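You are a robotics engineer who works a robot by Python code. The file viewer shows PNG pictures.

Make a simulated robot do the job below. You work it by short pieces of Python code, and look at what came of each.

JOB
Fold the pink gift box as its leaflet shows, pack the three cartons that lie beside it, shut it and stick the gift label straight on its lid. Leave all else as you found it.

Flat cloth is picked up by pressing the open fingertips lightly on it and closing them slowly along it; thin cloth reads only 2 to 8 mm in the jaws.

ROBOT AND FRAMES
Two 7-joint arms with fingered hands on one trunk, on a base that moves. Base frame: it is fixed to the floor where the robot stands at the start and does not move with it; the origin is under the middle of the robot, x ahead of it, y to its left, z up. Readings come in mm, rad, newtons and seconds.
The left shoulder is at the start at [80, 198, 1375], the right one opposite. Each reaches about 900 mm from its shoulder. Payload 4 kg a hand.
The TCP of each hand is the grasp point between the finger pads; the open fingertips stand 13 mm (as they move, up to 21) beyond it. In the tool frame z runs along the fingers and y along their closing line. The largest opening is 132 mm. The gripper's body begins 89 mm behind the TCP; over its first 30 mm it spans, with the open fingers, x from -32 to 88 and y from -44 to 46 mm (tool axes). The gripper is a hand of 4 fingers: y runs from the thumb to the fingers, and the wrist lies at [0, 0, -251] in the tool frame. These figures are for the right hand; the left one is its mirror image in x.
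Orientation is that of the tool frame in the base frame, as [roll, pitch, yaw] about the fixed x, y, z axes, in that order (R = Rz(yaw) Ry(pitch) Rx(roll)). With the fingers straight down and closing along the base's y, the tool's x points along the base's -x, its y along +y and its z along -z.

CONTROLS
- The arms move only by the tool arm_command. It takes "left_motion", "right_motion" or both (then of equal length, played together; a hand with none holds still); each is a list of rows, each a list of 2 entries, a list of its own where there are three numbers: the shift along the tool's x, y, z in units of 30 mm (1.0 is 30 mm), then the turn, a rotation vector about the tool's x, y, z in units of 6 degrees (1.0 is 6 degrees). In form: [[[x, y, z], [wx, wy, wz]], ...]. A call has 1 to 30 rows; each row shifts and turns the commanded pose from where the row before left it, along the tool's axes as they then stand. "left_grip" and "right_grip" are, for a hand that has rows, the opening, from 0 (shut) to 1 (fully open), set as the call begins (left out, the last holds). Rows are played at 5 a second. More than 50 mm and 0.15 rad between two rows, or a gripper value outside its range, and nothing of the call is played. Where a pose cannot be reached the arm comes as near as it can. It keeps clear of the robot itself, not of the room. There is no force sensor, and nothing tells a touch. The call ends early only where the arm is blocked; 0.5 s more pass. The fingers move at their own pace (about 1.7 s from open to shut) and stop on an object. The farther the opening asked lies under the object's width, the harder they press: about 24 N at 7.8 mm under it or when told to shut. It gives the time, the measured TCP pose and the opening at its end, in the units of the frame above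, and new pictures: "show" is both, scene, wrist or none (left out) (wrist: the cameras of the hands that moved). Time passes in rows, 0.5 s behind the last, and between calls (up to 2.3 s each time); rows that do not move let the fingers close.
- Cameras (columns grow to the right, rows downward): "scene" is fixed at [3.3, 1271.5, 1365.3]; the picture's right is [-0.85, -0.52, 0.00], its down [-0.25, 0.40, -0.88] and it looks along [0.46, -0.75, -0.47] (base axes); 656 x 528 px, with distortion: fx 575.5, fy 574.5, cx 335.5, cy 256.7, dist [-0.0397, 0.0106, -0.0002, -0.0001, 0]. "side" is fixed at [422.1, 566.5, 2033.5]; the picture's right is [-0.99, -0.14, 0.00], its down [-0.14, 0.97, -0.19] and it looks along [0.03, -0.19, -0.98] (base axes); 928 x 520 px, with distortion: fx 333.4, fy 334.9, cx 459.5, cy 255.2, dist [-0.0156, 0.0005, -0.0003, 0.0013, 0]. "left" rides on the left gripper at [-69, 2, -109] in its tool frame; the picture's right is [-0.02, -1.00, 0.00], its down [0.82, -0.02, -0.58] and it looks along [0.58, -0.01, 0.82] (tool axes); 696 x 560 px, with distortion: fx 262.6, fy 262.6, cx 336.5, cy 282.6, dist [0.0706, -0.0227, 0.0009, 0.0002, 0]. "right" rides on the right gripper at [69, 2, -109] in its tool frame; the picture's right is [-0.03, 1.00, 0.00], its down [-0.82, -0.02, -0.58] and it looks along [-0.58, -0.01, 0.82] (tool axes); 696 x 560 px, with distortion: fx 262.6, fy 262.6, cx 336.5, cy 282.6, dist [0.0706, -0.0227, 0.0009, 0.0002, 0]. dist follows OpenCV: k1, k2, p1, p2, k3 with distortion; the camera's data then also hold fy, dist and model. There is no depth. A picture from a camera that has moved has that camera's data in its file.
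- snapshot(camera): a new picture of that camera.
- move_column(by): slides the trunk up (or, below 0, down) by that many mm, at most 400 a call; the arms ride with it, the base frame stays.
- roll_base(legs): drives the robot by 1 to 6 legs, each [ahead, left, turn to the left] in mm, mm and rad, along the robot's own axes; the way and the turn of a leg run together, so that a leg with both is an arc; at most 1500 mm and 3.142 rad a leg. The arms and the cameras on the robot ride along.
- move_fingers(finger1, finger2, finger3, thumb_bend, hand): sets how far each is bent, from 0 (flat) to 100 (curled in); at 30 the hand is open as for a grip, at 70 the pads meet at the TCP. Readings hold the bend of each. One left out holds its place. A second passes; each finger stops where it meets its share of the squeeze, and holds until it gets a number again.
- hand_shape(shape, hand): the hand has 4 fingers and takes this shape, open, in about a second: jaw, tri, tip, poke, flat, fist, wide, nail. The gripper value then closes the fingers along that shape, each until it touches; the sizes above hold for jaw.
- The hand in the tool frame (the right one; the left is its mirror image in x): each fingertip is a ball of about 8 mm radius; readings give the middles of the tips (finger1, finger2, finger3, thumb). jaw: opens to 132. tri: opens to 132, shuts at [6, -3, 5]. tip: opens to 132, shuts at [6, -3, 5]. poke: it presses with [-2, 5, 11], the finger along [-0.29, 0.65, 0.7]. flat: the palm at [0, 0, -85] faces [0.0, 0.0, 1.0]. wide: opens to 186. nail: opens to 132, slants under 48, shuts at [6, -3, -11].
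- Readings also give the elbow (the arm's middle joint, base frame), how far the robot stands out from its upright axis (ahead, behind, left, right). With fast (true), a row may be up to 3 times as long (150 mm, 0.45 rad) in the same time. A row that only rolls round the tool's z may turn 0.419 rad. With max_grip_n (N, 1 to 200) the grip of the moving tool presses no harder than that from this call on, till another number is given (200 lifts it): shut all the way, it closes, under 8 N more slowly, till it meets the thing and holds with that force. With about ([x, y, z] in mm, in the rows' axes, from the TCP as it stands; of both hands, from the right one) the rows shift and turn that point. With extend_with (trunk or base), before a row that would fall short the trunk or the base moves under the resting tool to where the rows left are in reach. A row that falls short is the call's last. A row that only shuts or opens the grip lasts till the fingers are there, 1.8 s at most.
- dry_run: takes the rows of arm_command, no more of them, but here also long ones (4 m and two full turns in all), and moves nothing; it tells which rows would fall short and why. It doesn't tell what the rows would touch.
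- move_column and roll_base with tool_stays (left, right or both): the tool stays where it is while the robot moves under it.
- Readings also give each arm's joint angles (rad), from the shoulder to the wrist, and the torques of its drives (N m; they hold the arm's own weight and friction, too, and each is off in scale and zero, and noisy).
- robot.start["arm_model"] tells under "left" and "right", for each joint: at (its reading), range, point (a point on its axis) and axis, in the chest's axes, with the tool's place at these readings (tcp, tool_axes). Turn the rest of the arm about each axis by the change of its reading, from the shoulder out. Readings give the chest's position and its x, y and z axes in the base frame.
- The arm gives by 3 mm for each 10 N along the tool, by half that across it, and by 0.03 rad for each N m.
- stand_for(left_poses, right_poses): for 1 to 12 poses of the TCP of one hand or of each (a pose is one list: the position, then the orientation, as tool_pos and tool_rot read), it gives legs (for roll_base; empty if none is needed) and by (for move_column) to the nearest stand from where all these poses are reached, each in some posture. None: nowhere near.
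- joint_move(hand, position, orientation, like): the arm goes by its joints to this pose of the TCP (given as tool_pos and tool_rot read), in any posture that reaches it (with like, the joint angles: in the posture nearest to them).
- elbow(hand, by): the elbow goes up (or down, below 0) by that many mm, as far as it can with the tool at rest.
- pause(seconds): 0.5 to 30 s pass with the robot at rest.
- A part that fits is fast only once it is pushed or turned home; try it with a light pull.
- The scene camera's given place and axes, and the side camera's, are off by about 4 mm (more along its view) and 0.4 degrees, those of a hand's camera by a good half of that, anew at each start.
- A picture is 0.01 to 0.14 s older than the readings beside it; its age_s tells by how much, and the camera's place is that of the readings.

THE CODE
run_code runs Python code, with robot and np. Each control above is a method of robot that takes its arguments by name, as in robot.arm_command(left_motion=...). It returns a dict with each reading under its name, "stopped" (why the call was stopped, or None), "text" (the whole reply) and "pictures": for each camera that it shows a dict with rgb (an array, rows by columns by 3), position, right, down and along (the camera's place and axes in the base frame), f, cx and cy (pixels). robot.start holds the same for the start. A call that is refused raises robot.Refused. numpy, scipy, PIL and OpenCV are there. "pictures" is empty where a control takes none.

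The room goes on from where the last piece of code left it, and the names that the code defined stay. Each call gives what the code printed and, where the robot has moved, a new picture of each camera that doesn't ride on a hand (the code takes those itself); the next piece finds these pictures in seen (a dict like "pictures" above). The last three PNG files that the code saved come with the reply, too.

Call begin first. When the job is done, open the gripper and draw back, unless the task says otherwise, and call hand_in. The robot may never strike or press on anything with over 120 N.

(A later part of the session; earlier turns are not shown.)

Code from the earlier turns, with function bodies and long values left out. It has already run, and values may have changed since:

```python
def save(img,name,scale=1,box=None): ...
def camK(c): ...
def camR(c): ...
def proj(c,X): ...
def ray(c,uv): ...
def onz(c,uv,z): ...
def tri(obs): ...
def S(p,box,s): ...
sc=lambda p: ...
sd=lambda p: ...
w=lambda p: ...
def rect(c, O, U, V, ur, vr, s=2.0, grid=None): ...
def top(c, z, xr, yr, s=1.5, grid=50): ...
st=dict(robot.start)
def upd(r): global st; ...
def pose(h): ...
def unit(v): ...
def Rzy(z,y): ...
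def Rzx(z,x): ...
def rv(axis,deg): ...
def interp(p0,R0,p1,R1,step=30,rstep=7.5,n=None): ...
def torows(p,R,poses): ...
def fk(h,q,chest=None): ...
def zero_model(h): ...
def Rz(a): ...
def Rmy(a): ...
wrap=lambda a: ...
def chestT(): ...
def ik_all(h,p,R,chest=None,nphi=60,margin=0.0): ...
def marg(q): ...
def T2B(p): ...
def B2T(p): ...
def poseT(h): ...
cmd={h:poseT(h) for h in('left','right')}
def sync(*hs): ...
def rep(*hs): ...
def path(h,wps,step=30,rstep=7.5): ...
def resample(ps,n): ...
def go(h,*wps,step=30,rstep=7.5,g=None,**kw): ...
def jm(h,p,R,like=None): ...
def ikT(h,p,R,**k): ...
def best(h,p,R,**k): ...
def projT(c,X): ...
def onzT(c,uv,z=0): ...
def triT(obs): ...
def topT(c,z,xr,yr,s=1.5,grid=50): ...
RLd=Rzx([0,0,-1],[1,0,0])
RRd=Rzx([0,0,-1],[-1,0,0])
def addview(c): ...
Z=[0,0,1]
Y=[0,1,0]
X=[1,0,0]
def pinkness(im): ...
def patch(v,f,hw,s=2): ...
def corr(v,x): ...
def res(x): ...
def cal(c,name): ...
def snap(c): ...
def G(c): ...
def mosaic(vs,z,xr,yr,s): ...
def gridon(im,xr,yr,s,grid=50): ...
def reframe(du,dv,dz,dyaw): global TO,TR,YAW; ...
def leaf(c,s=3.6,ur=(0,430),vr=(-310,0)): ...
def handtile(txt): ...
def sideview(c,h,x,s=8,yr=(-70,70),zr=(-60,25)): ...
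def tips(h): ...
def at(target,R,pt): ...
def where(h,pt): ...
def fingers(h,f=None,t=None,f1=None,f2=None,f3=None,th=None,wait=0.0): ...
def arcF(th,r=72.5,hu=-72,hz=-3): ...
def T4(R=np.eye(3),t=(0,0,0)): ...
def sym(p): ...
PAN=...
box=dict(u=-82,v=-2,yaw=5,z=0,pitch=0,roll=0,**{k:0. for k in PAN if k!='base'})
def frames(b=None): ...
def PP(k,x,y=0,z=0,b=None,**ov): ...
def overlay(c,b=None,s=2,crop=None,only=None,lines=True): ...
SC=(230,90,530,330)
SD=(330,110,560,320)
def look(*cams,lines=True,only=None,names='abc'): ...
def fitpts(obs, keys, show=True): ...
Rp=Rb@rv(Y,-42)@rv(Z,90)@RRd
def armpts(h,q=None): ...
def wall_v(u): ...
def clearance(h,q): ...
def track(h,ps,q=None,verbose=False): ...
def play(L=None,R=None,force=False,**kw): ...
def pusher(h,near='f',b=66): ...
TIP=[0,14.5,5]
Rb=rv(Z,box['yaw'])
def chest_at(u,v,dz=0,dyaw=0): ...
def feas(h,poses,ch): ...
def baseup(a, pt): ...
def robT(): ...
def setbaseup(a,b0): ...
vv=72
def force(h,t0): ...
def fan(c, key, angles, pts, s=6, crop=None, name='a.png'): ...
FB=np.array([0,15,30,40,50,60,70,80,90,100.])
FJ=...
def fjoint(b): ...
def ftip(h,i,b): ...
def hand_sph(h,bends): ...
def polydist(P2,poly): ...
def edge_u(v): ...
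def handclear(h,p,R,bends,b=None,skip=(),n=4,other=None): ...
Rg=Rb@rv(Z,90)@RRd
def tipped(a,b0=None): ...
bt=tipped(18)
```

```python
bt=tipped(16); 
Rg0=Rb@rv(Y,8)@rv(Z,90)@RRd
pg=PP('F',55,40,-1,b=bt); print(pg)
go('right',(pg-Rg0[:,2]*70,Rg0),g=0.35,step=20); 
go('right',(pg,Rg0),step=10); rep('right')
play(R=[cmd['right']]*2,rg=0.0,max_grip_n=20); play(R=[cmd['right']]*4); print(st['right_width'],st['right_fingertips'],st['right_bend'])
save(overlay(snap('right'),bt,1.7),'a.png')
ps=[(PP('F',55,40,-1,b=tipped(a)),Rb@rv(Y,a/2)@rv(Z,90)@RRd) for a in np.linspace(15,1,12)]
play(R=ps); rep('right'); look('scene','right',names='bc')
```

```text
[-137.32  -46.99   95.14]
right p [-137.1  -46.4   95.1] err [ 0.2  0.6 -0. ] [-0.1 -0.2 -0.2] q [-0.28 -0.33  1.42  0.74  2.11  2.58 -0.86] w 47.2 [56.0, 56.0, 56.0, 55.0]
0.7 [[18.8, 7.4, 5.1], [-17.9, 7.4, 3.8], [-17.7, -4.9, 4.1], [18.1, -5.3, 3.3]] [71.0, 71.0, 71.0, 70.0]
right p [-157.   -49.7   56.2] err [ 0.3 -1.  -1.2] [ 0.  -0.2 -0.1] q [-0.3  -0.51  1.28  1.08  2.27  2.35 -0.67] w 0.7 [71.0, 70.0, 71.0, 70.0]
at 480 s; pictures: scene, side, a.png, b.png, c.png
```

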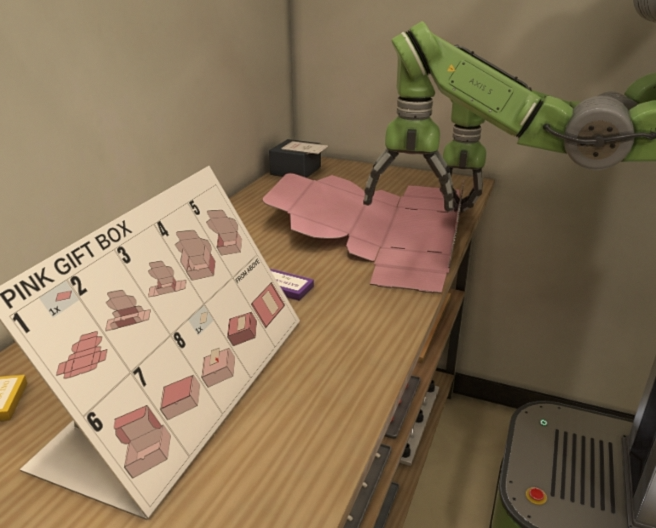

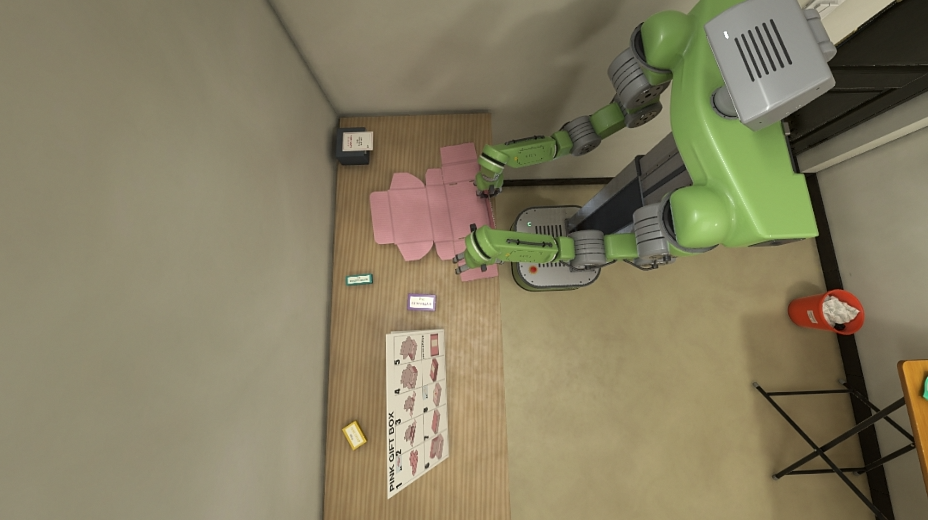

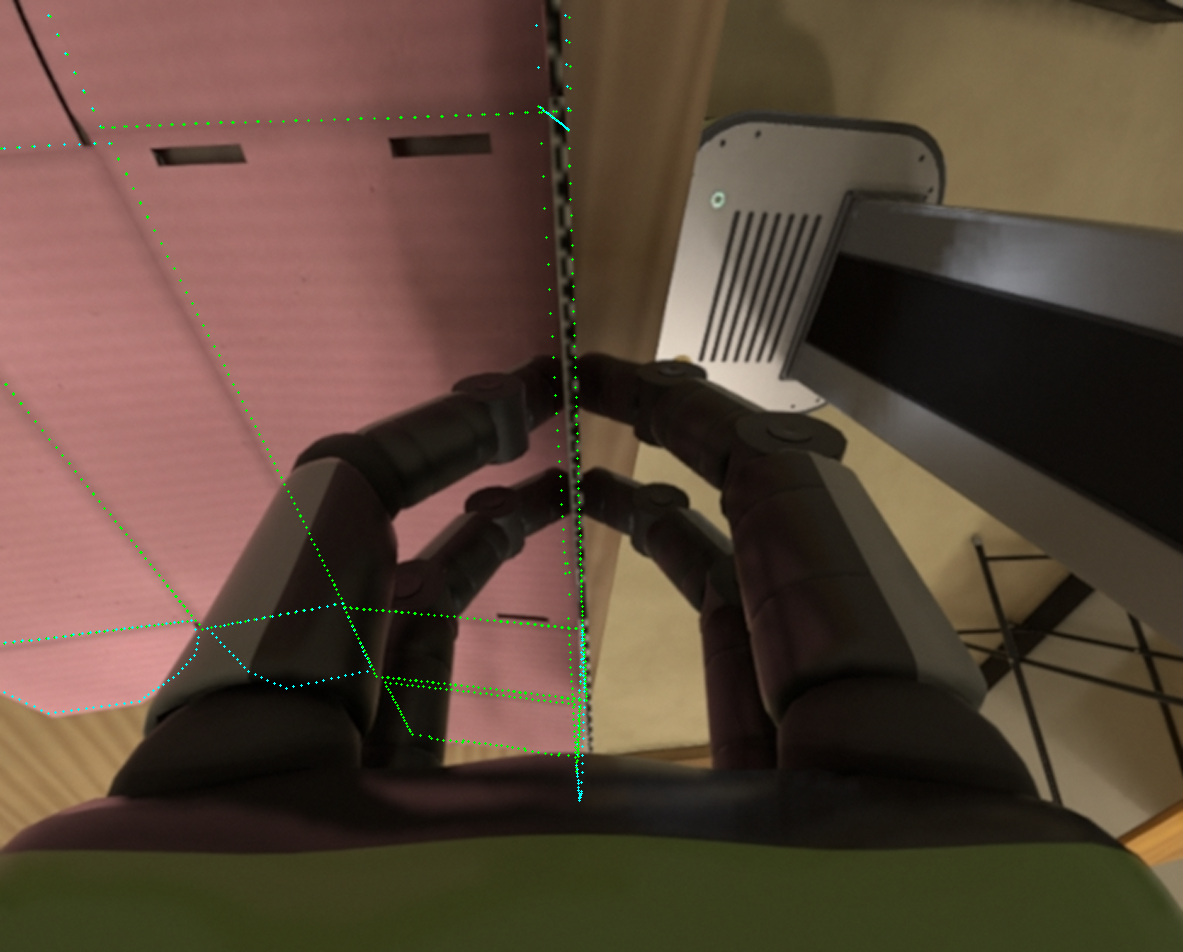

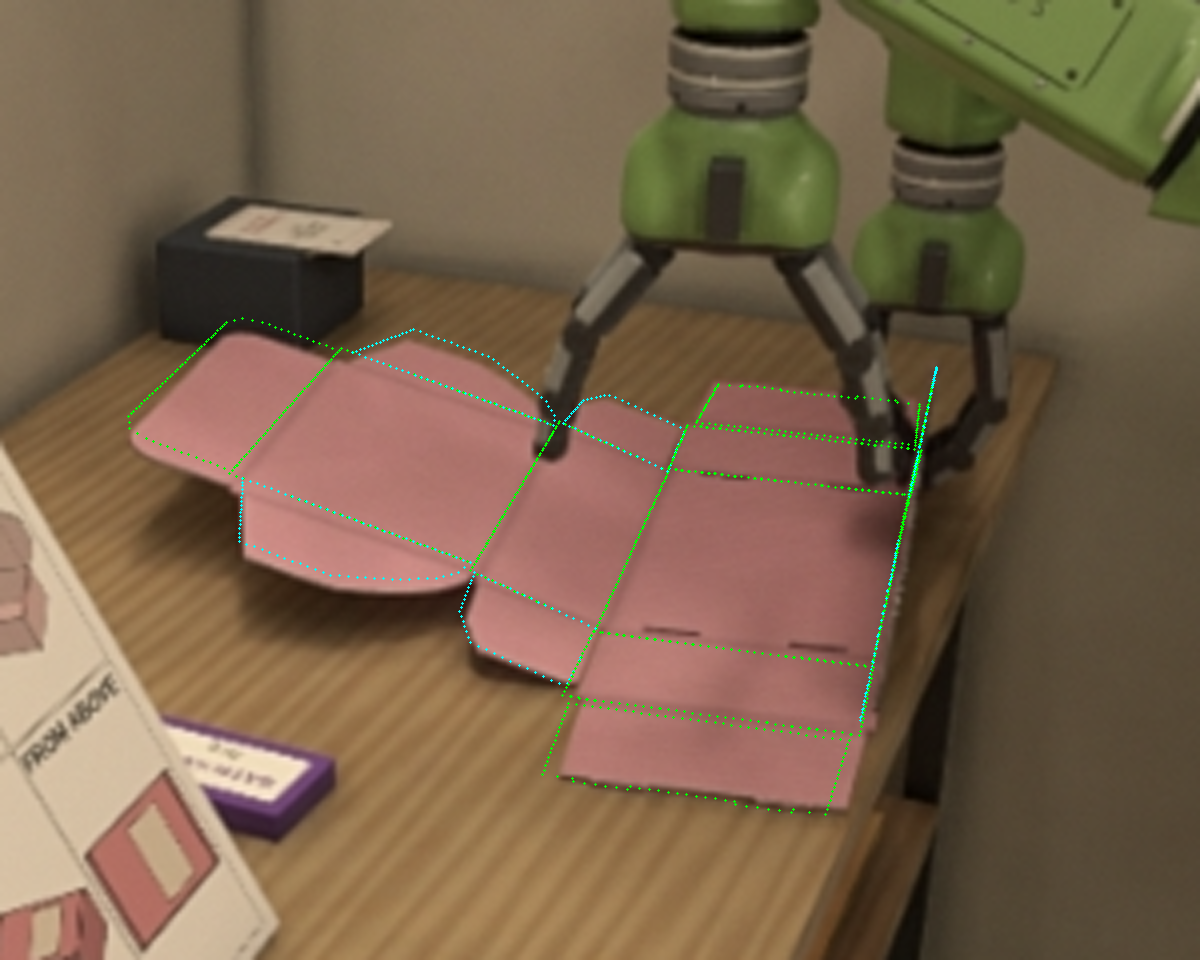

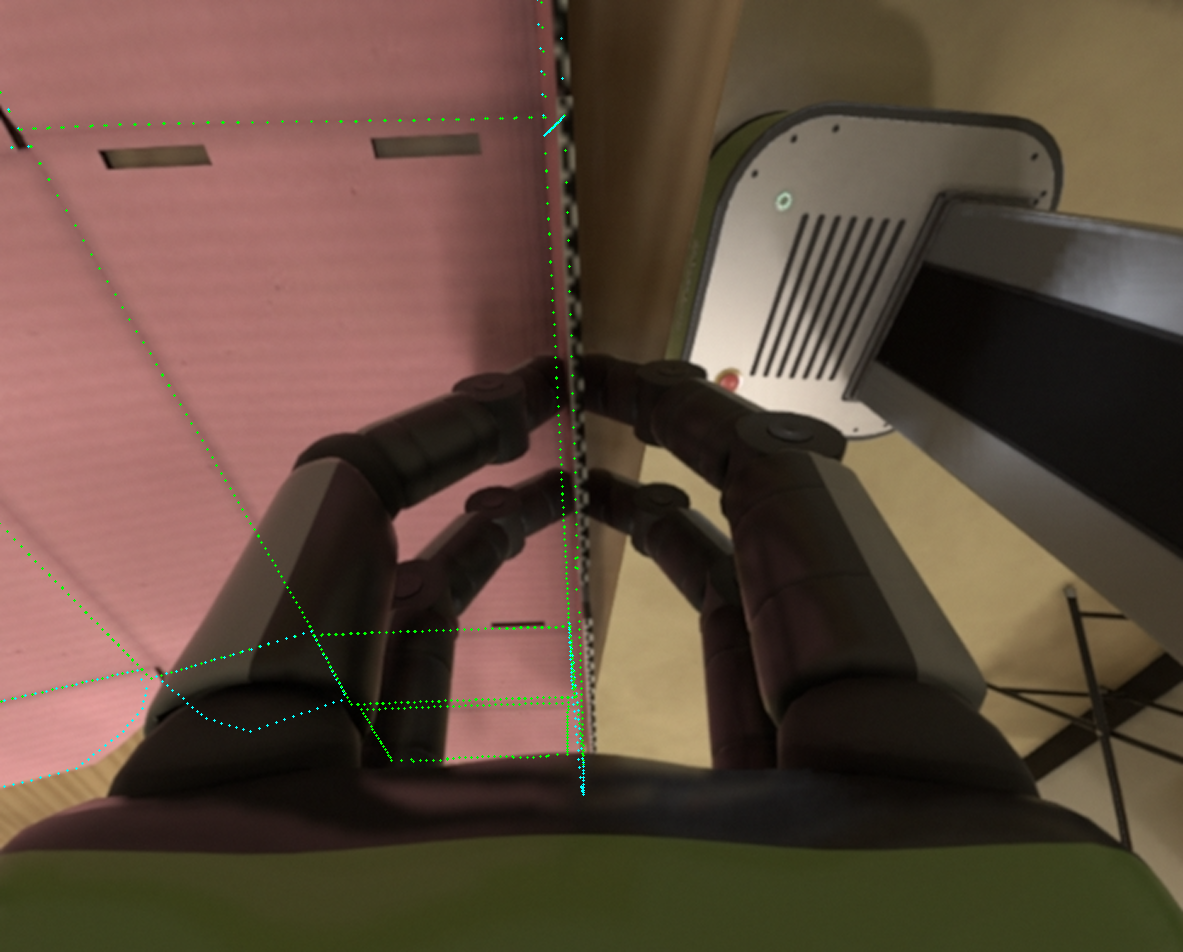

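```python
go('left',([-260,330,170],None))
box.update(u=-84,yaw=6)
def movebox(h,u,v,yaw,dz=0,step=12,rstep=3.0,run=True):
    b0=dict(box); p0,R0=cmd[h]; c0=np.array([b0['u'],b0['v'],0]); rel=rv(Z,-b0['yaw'])@(p0-c0); Rrel=rv(Z,-b0['yaw'])@R0
    n=int(max(2,np.hypot(u-b0['u'],v-b0['v'])/step,abs(yaw-b0['yaw'])/rstep)); ps=[]
    for t in np.linspace(0,1,n+1)[1:]:
        y=b0['yaw']+(yaw-b0['yaw'])*t; c=c0+(np.array([u,v,dz])-c0)*t; ps.append((c+rv(Z,y)@rel,rv(Z,y)@Rrel))
    if run:
        play(**{'L' if h=='left' else 'R':ps}); box.update(u=u,v=v,yaw=yaw)
    return ps
movebox('right',-105,0,90); rep('right')
SC=(230,90,560,380); SD=(330,110,570,330)
look('scene','side','right')
```

```text
DRY: left hand would fall short: row 4, 5, 6, 7 (row 4: the arm would meet the robot's body; short by 19.0 mm and 0.0 rad; the last pose is in reach with the trunk moved by 100.0 mm; with extend_with the robot looks for a place from which the rows are in reach)
left fingertips at the last pose, as now bent (base frame): [[291.0, 453.0, 967.0], [277.0, 486.0, 967.0], [143.0, 434.0, 966.0], [157.0, 399.0, 966.0]]
Traceback (most recent call last):
  File "code50", line 2, in <module>
    go('left',([-260,330,170],None))
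    ~~^^^^^^^^^^^^^^^^^^^^^^^^^^^^^^
  File "code8", line 45, in go
    return play(L=ps,lg=g,**kw) if h=='left' else play(R=ps,rg=g,**kw)
           ~~~~^^^^^^^^^^^^^^^^
  File "code34", line 25, in play
    return _play(L=L,R=R,**kw)
  File "code8", line 31, in play
    print('DRY:',d); raise RuntimeError('would fall short')
                     ^^^^^^^^^^^^^^^^^^^^^^^^^^^^^^^^^^^^^^
RuntimeError: would fall short
at 480 s; pictures: scene, side
```

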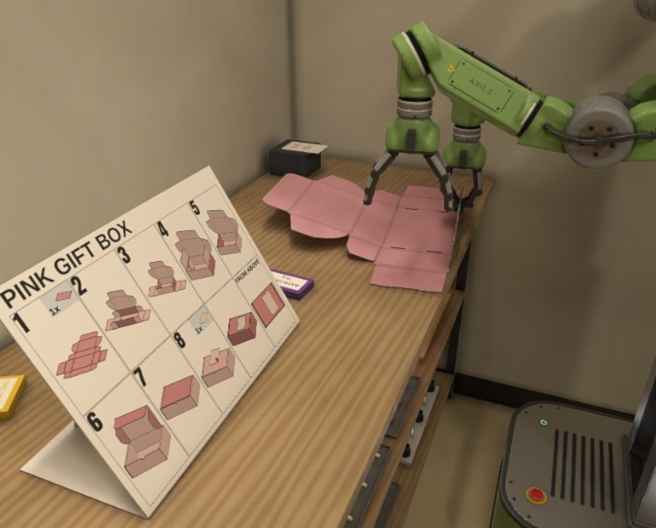

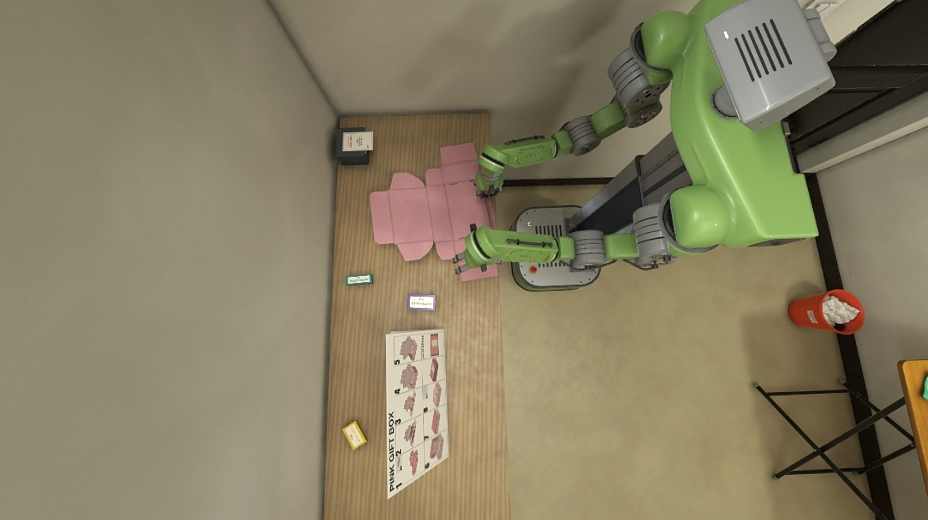

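```python
box.update(u=-84,yaw=6)
def movebox(h,u,v,yaw,dz=0,step=12,rstep=3.0,run=True):
    b0=dict(box); p0,R0=cmd[h]; c0=np.array([b0['u'],b0['v'],0]); rel=rv(Z,-b0['yaw'])@(p0-c0); Rrel=rv(Z,-b0['yaw'])@R0
    n=int(max(2,np.hypot(u-b0['u'],v-b0['v'])/step,abs(yaw-b0['yaw'])/rstep)); ps=[]
    for t in np.linspace(0,1,n+1)[1:]:
        y=b0['yaw']+(yaw-b0['yaw'])*t; c=c0+(np.array([u,v,dz])-c0)*t; ps.append((c+rv(Z,y)@rel,rv(Z,y)@Rrel))
    if run:
        play(**{'L' if h=='left' else 'R':ps}); box.update(u=u,v=v,yaw=yaw)
    return ps
movebox('right',-105,0,90); rep('right')
SC=(250,90,580,380); SD=(350,110,590,330)
look('scene','side','right')
```

```text
right p [-66.  -78.4  55.8] err [ 0.2 -0.5 -1.6] [-0.   0.1  0. ] q [-0.19 -0.17  1.29  0.61  2.39  2.15 -2.13] w 0.7 [71.0, 71.0, 71.0, 70.0]
at 486 s; pictures: scene, side, a.png, b.png, c.png
```

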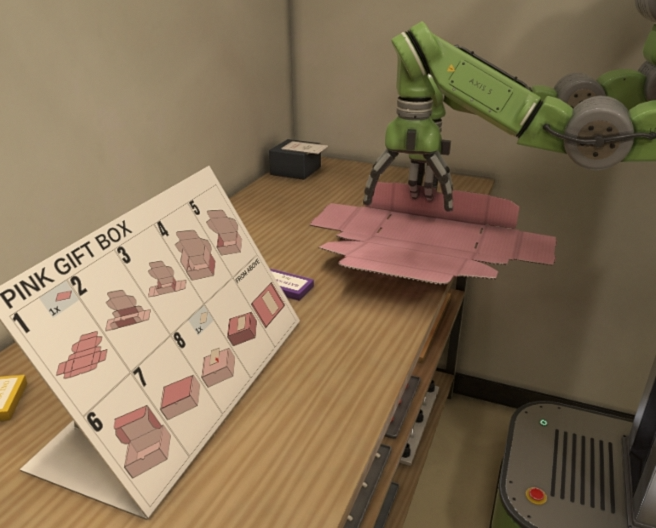

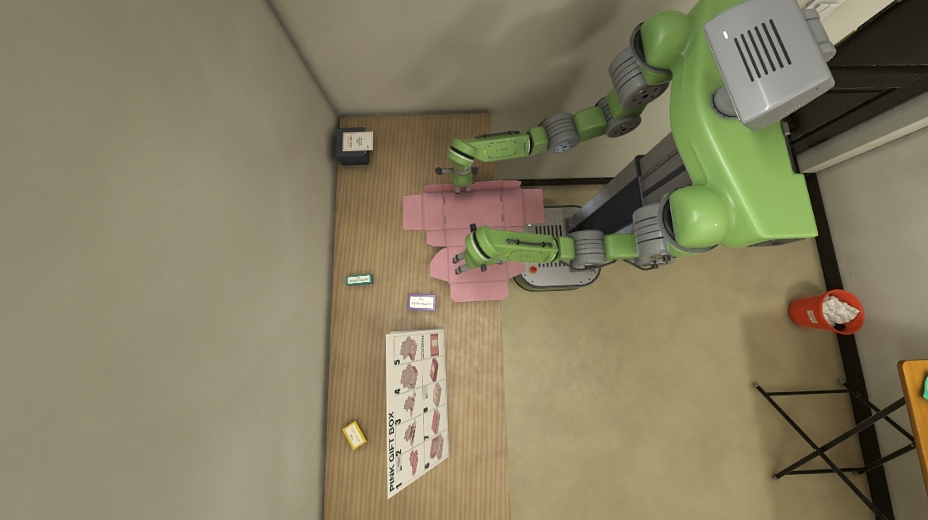

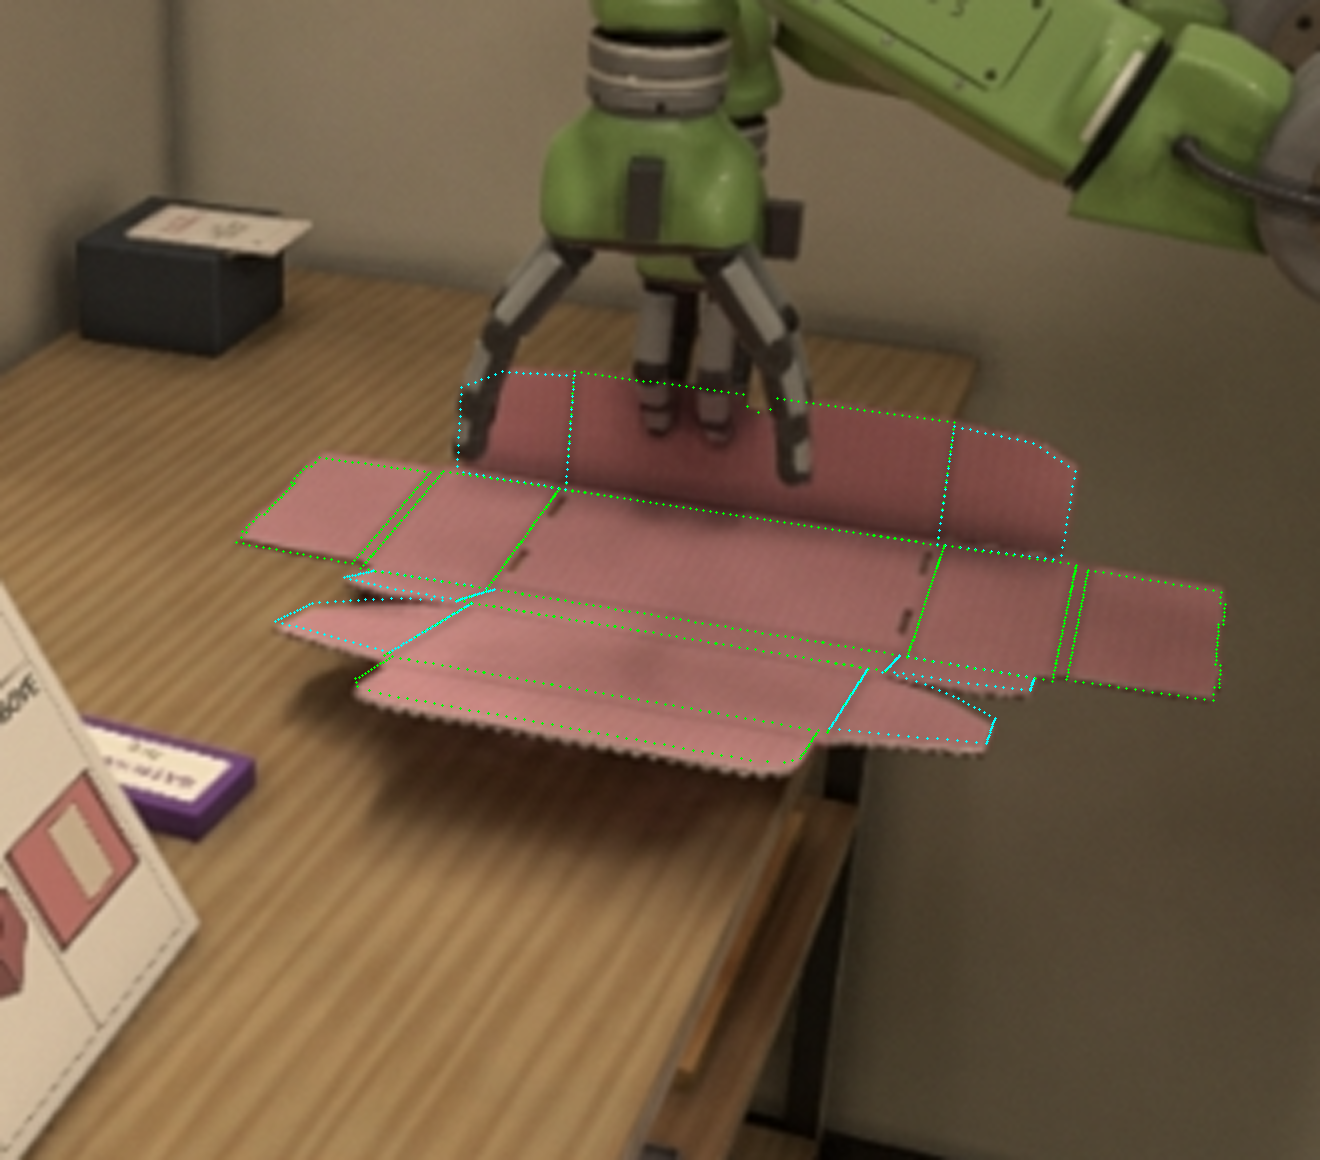

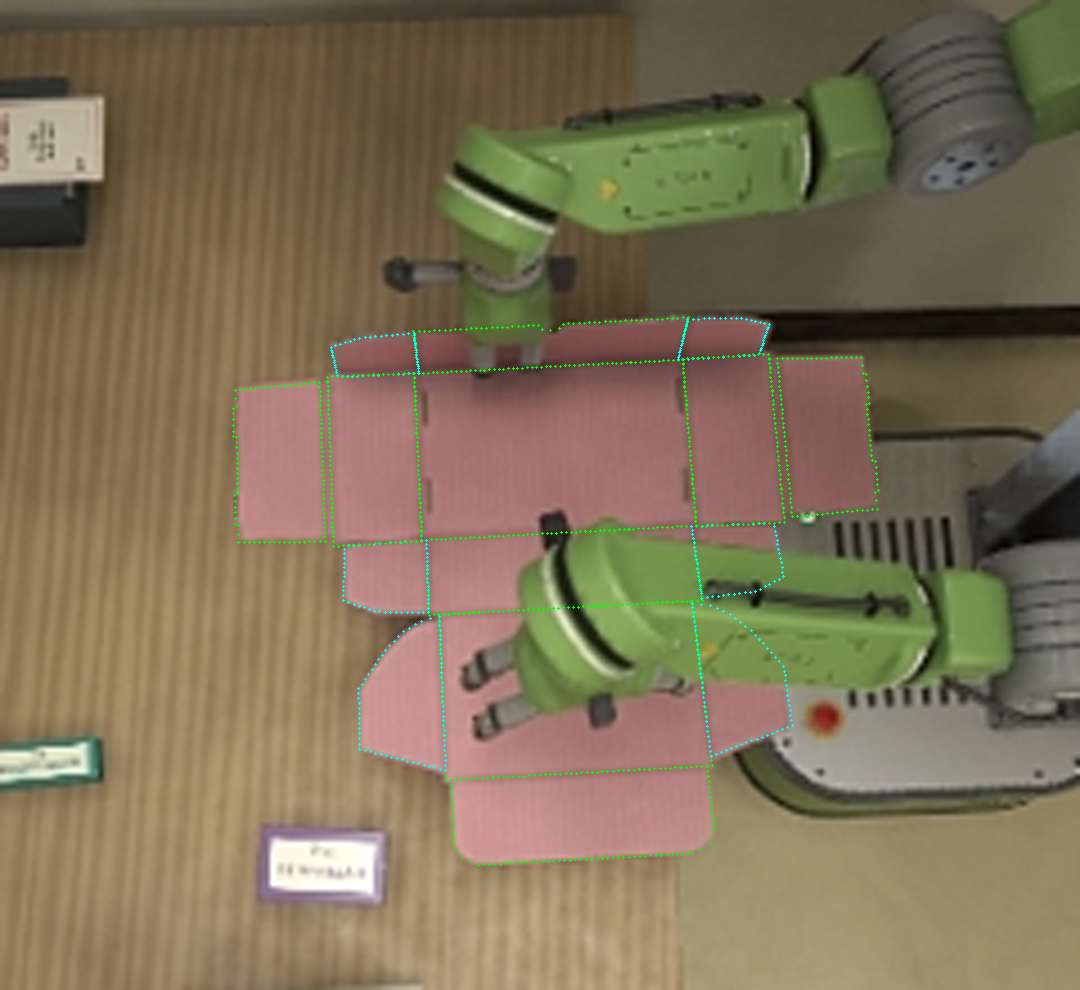

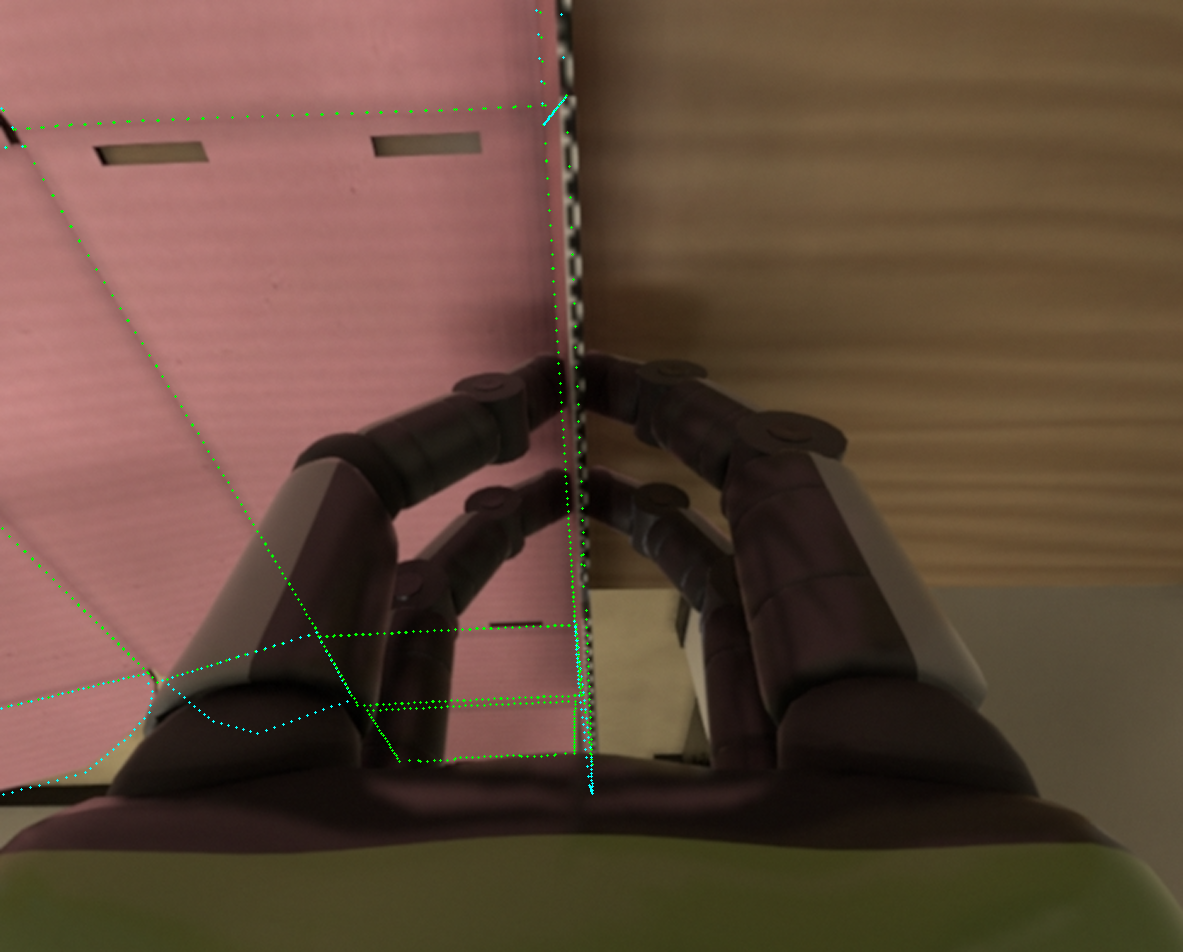

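```python
def Rpan(k,**ov):
    b=dict(box); b.update(ov); return frames(b)[k][:3,:3]
def leftB(th,r=61,yy=102,al=9,be=15,off=-10.5):
    M=Rpan('B',B=th); a,b_=np.radians([al,be])
    z=M@np.array([-np.sin(b_),-np.cos(a)*np.cos(b_),np.sin(a)]); R=Rzx(z,M[:,2])
    return at(PP('B',r,yy,off,B=th),R,[18,0,5])
Rh=rv(X,25)@rv(Z,90)@RRd; print(Rh)
HP=[18,0,5]
hold=at([-105,-3,8],Rh,HP)
for th in (10,20,50,90,111):
    b=dict(box,B=th,lid=-3); p,R=leftB(th)
    print(th,p,p-251*R[:,2],handclear('left',p,R,[70]*4,b,other=(*hold,[32]*4)),handclear('right',*hold,[32]*4,b,skip=('base','table')))
Lp=[leftB(t) for t in (10,50,90,111)]
for u,v,dz in [(-581,45,-48),(-640,45,0),(-640,45,-50),(-680,45,-50),(-680,0,-50),(-700,0,-100)]:
    ch=chest_at(u,v,dz); print(u,v,dz,feas('left',Lp,ch),feas('right',[hold,cmd['right']],ch))
```

```text
[[-0.   -1.    0.  ]
 [-0.91  0.    0.42]
 [-0.42  0.   -0.91]]
10 [-209.05  139.97  -17.93] [-448.32  210.7   -45.29] [(1, 'B', 'tip2'), (1, 'dL', 'f2l2'), (1, 'eBL', 'f1l2'), (1, 'lid', 'f2l2')] [(7, 'F', 'cam'), (38, 'oL', 'tip0'), (38, 'oR', 'tip3'), (42, 'B', 'tip2')]
20 [-209.05  142.08   -6.25] [-448.32  216.5   -20.92] [(1, 'B', 'tip1'), (1, 'dL', 'f2l2'), (1, 'eBL', 'f1l2'), (1, 'lid', 'f2l2')] [(7, 'F', 'cam'), (38, 'oL', 'tip0'), (38, 'oR', 'tip3'), (42, 'B', 'tip2')]
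50 [-209.05  136.13   28.48] [-448.32  207.91   52.98] [(1, 'B', 'tip1'), (1, 'dL', 'f2l2'), (1, 'eBL', 'f1l2'), (1, 'lid', 'f2l2')] [(7, 'F', 'cam'), (38, 'oL', 'tip0'), (38, 'oR', 'tip3'), (42, 'B', 'tip2')]
90 [-209.05  103.36   61.56] [-448.32  142.59  126.47] [(1, 'B', 'tip2'), (1, 'dL', 'f2l2'), (1, 'eBL', 'f1l2'), (1, 'lid', 'f2l2')] [(7, 'F', 'cam'), (37, 'B', 'tip1'), (38, 'oL', 'tip0'), (38, 'oR', 'tip3')]
111 [-209.05   79.37   67.88] [-448.32   92.74  142.54] [(1, 'B', 'tip2'), (1, 'dL', 'f2l2'), (1, 'eBL', 'f1l2'), (1, 'lid', 'f2l2')] [(7, 'F', 'cam'), (14, 'lid', 'brk'), (19, 'tuck', 'wrist'), (25, 'B', 'f1l2')]
-581 45 -48 [(0.57, 433), (0.3, 437), (0.38, 478), (0.36, 444)] [(0.78, 140), (0.52, 176)]
-640 45 0 [(0.5, 433), (0.42, 437), (0.58, 478), (0.61, 444)] [(0.52, 140), (0.61, 175)]
-640 45 -50 [(0.7, 433), (0.39, 437), (0.55, 478), (0.56, 444)] [(0.68, 140), (0.55, 175)]
-680 45 -50 [(0.74, 433), (0.58, 437), (0.48, 478), (0.55, 444)] [(0.59, 140), (0.56, 174)]
-680 0 -50 [(0.75, 433), (0.59, 437), (0.51, 478), (0.56, 444)] [(0.65, 129), (0.48, 129)]
-700 0 -100 [(0.69, 433), (0.5, 437), (0.45, 478), (0.52, 444)] [(0.71, 129), (0.51, 129)]
at 486 s; pictures: none, as the robot has not moved
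```

```python
p,R=cmd['right']
play(R=[(PP('F',55,40,-1,b=tipped(a)),R) for a in np.linspace(2,14,7)])
play(R=[cmd['right']]*4,rg=0.3,max_grip_n=200); go('right',(cmd['right'][0]+[0,0,70],None),step=12)
go('left',([-100,230,220],None))
upd(robot.roll_base(legs=[[-100,0,0]])); sync(); print(robT())
Rv0=rv(Z,180)@RRd; Rh=rv(X,25)@Rv0; print(Rh)
hold=at([-105,-3,8],Rh,HP)
for th in (20,90,111): print(handclear('right',*hold,[32]*4,dict(box,B=th,lid=0),skip=('base','table')))
print(handclear('right',*at([-105,-3,30],Rv0,HP),[32]*4,tipped(16),skip=('base','table')))
print(cmd['right'][1]); look('scene','side')
```

```text
DRY: left hand would fall short: row 2 (row 2: joint 3, 6 at its end (1 is at the shoulder); short by 14.0 mm and 0.0 rad; the last pose is in reach with the trunk moved by 50.0 mm; with extend_with the robot looks for a place from which the rows are in reach)
left fingertips at the last pose, as now bent (base frame): [[467.0, 386.0, 1016.0], [454.0, 419.0, 1016.0], [319.0, 367.0, 1015.0], [333.0, 332.0, 1016.0]]
Traceback (most recent call last):
  File "code53", line 5, in <module>
    go('left',([-100,230,220],None))
    ~~^^^^^^^^^^^^^^^^^^^^^^^^^^^^^^
  File "code8", line 45, in go
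    return play(L=ps,lg=g,**kw) if h=='left' else play(R=ps,rg=g,**kw)
           ~~~~^^^^^^^^^^^^^^^^
  File "code34", line 25, in play
    return _play(L=L,R=R,**kw)
  File "code8", line 31, in play
    print('DRY:',d); raise RuntimeError('would fall short')
                     ^^^^^^^^^^^^^^^^^^^^^^^^^^^^^^^^^^^^^^
RuntimeError: would fall short
at 491 s; pictures: scene, side
```

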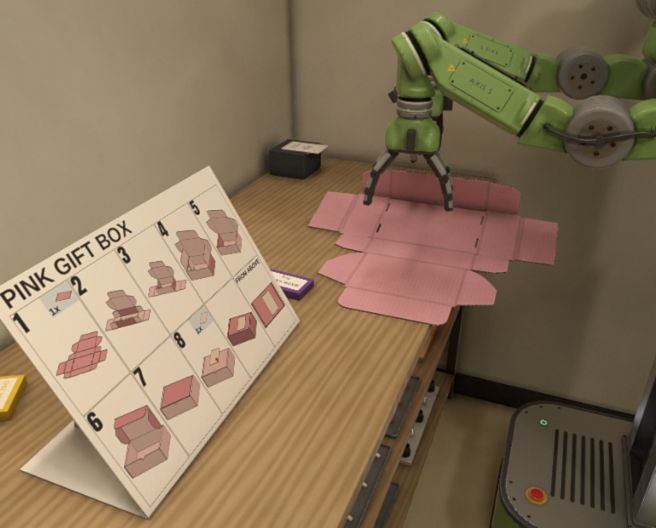

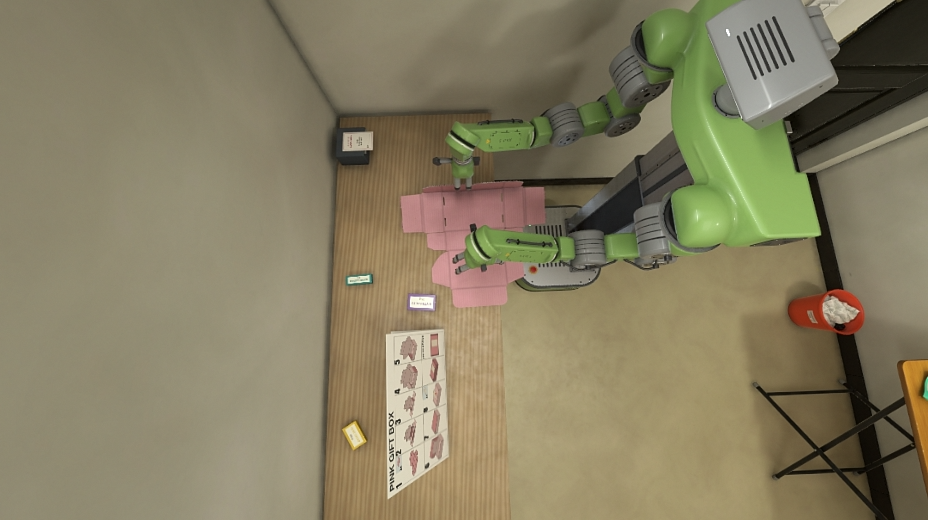

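```python
go('right',(cmd['right'][0]+[0,0,15],None))
upd(robot.roll_base(legs=[[-100,0,0]])); sync(); print(robT())
Rv0=rv(Z,90)@RRd
bt=tipped(16); bt['lid']=-3
save(overlay(snap('side'),bt,4.5,SD),'a.png'); save(overlay(snap('scene'),bt,4,SC),'b.png')
```

```text
(array([-684. ,   48.3]), np.float64(-0.9), -64.79999999999995)
at 494 s; pictures: scene, side, a.png, b.png
```

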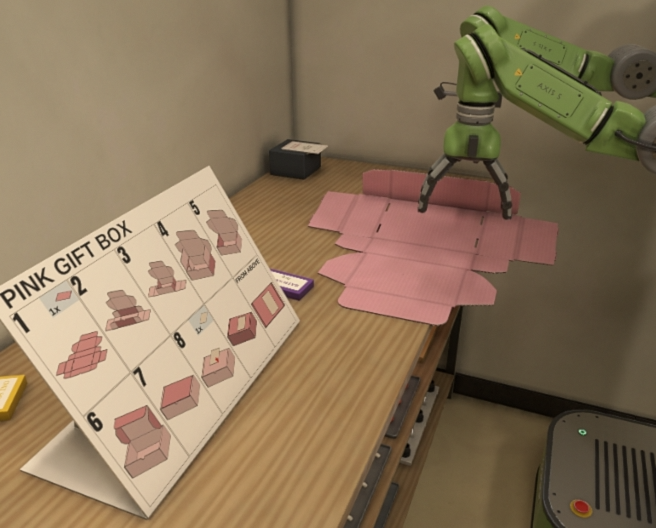

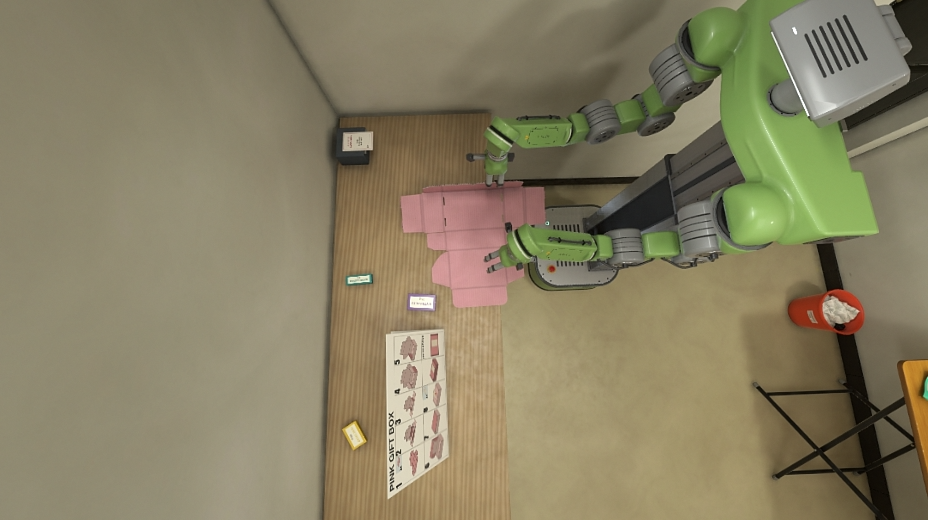

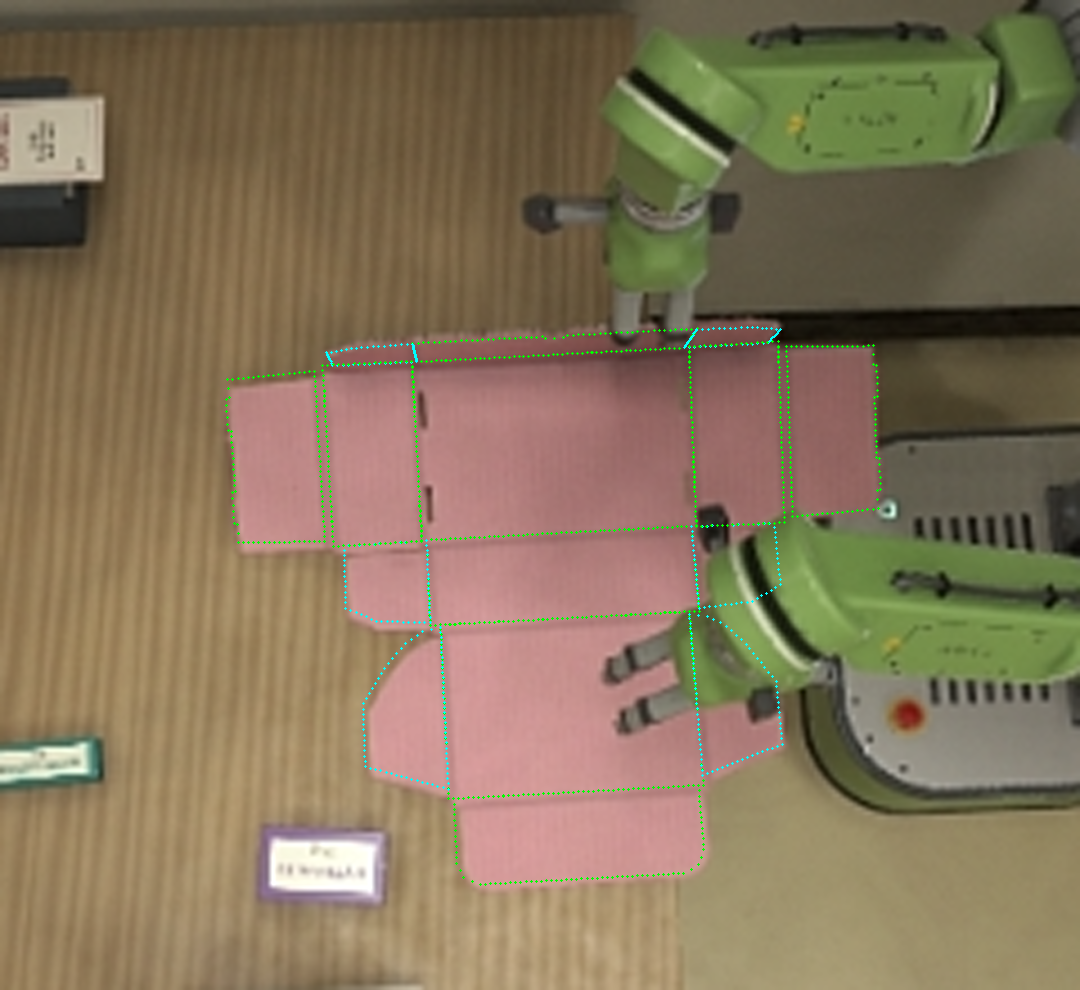

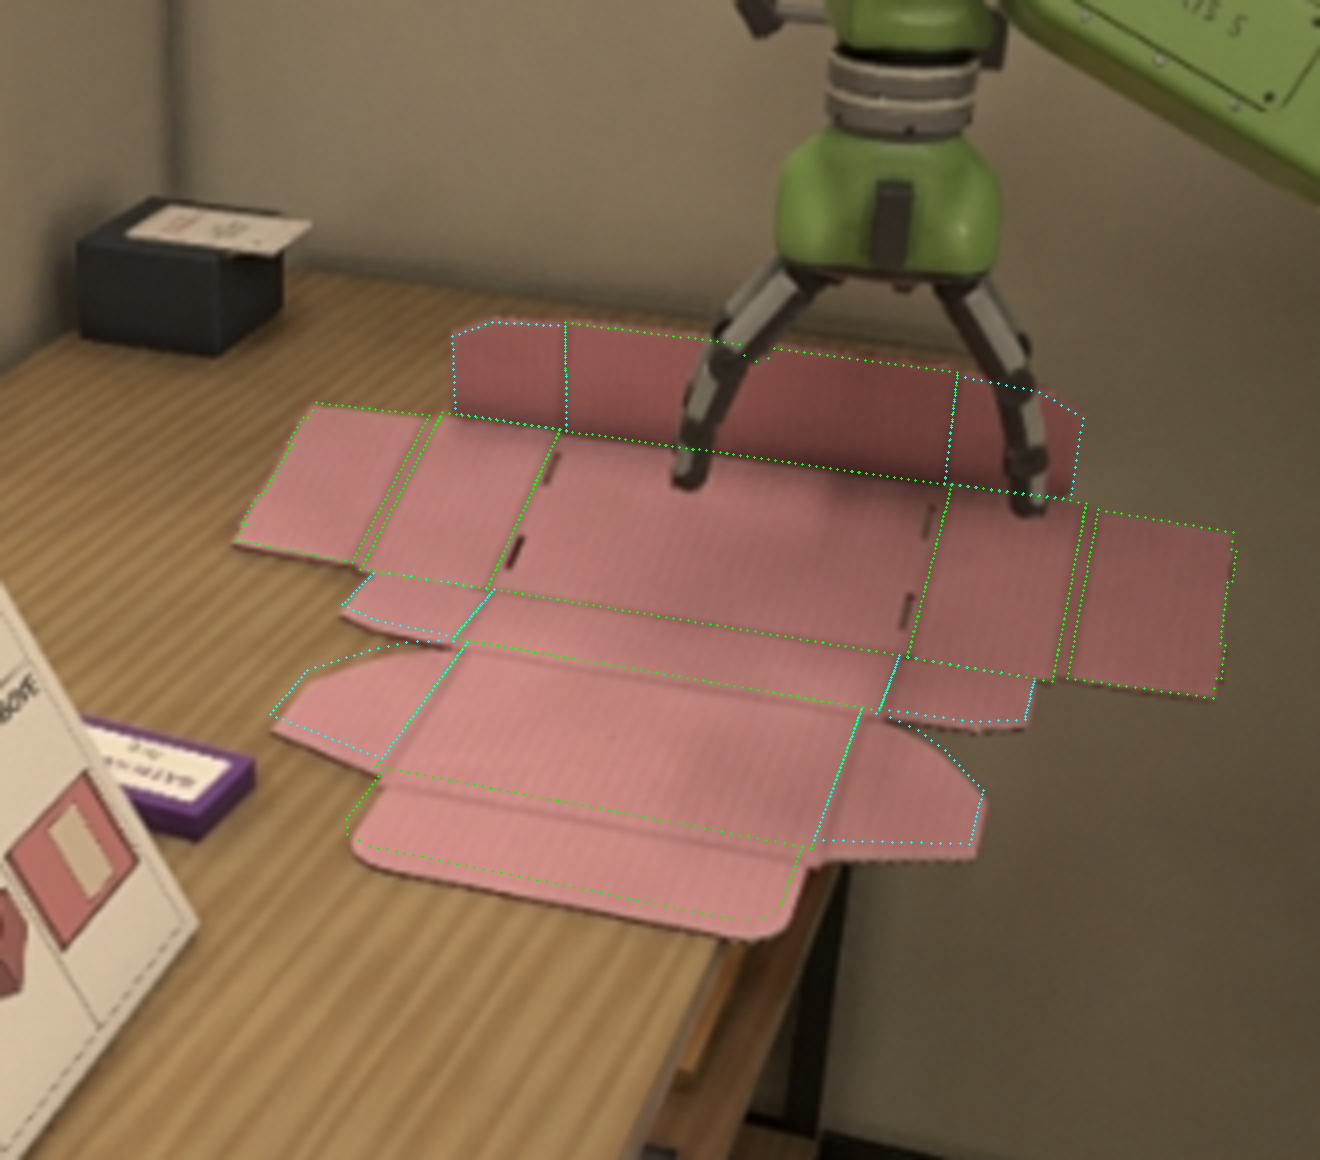

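```python
box.update(v=3,B=19)
Rh=rv(X,25)@Rv0
go('right',at([-105,0,130],Rv0,HP),step=20); fingers('right',33,33,wait=0.3); print(st['right_fingertips'])
go('right',at([-105,0,40],Rv0,HP),step=12); go('right',at([-105,0,10],Rv0,HP),step=4)
go('right',at([-105,0,9],Rh,HP),rstep=4); rep('right')
for z in (4,0,-3):
    go('right',at([-105,0,z],Rh,HP),step=2); print(where('right',HP),st['right_fingertips'],st['right_joint torques'])
p10,R10=leftB(8)
wp=[(np.array([-310,200,110.]),R10),(np.array([-305,165,-45.]),R10),(p10+[0,0,-12],R10)]
print(feas('left',wp,chestT()),[best('left',*w_) for w_ in wp]); rep('left')
look('scene','right')
```

```text
Traceback (most recent call last):
  File "code55", line 4, in <module>
    go('right',at([-105,0,130],Rv0,HP),step=20); fingers('right',33,33,wait=0.3); print(st['right_fingertips'])
                                                 ~~~~~~~^^^^^^^^^^^^^^^^^^^^^^^^
  File "code23", line 10, in fingers
    if wait: r=upd(robot.pause(seconds=wait))
                   ~~~~~~~~~~~^^^^^^^^^^^^^^
Refused: 0.3 is not a number from 0.5 to 30
at 499 s; pictures: scene, side
```

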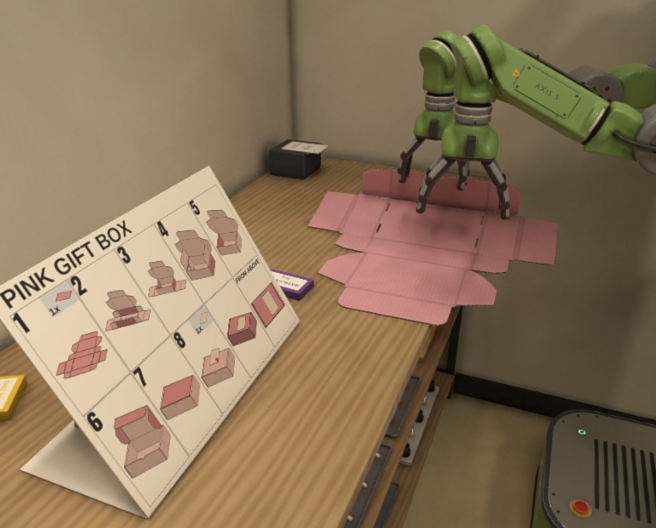

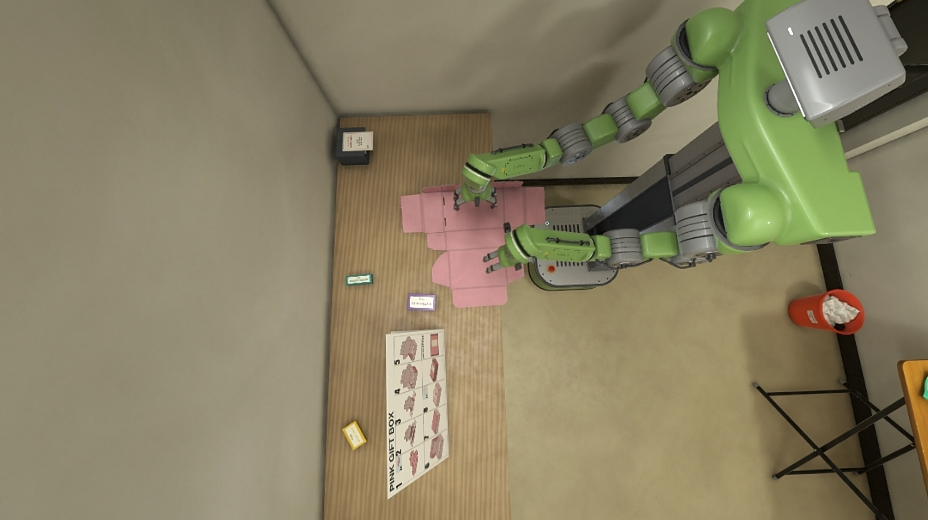

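```python
go('right',at([-105,0,40],Rv0,HP),step=12); go('right',at([-105,0,10],Rv0,HP),step=4)
go('right',at([-105,0,9],Rh,HP),rstep=4); rep('right')
for z in (4,0,-3):
    go('right',at([-105,0,z],Rh,HP),step=2); print(where('right',HP),st['right_fingertips'],st['right_joint torques'])
p10,R10=leftB(8)
wp=[(np.array([-310,200,110.]),R10),(np.array([-305,165,-45.]),R10),(p10+[0,0,-12],R10)]
print(feas('left',wp,chestT()),[best('left',*w_) for w_ in wp]); rep('left')
look('scene','right')
```

```text
right p [-105.4   14.6   20.2] err [-0.4  0.4 -0.9] [-1.8  0.1  0.3] q [-0.15  0.3   0.51  0.9   2.88  2.01 -0.5 ] w 122.4 [33.0, 33.0, 33.0, 33.0]
[-103.44    0.24    9.24] [[18.3, 69.2, 4.5], [-18.6, 69.3, 5.1], [-17.7, -69.2, 6.8], [18.3, -70.2, 5.2]] [-0.38, 7.97, 10.05, 3.91, -0.32, -0.5, 0.11]
[-102.6    -0.25    8.47] [[17.8, 70.6, 5.1], [-18.6, 69.3, 5.1], [-17.7, -69.2, 6.8], [18.0, -69.3, 5.0]] [-0.59, 5.09, 5.86, 1.57, -1.1, -0.59, -0.24]
[-102.26    0.11    8.56] [[18.0, 71.6, 6.0], [-18.6, 69.3, 5.1], [-17.7, -69.2, 6.8], [18.0, -69.3, 5.0]] [1.04, 3.78, 4.03, 0.76, -2.38, -1.12, -0.07]
[(0.32, 474), (0.56, 507), (0.7, 432)] [array([ 0.5 , -0.98,  0.39,  1.7 , -1.32,  1.1 , -1.12]), array([-0.14, -0.58,  0.31,  0.93, -0.48,  1.22, -1.95]), array([-0.19, -0.39,  0.3 ,  0.9 , -0.38,  1.03, -1.91])]
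left p [-199.3  232.   169.5] err [ 1.4 -1.7  0.8] [0. 0. 0.] q [-0.02 -0.38  1.61  0.79  1.15 -2.71  1.36] w 129.4 [31.0, 31.0, 31.0, 32.0]
at 507 s; pictures: scene, side, a.png, b.png
```

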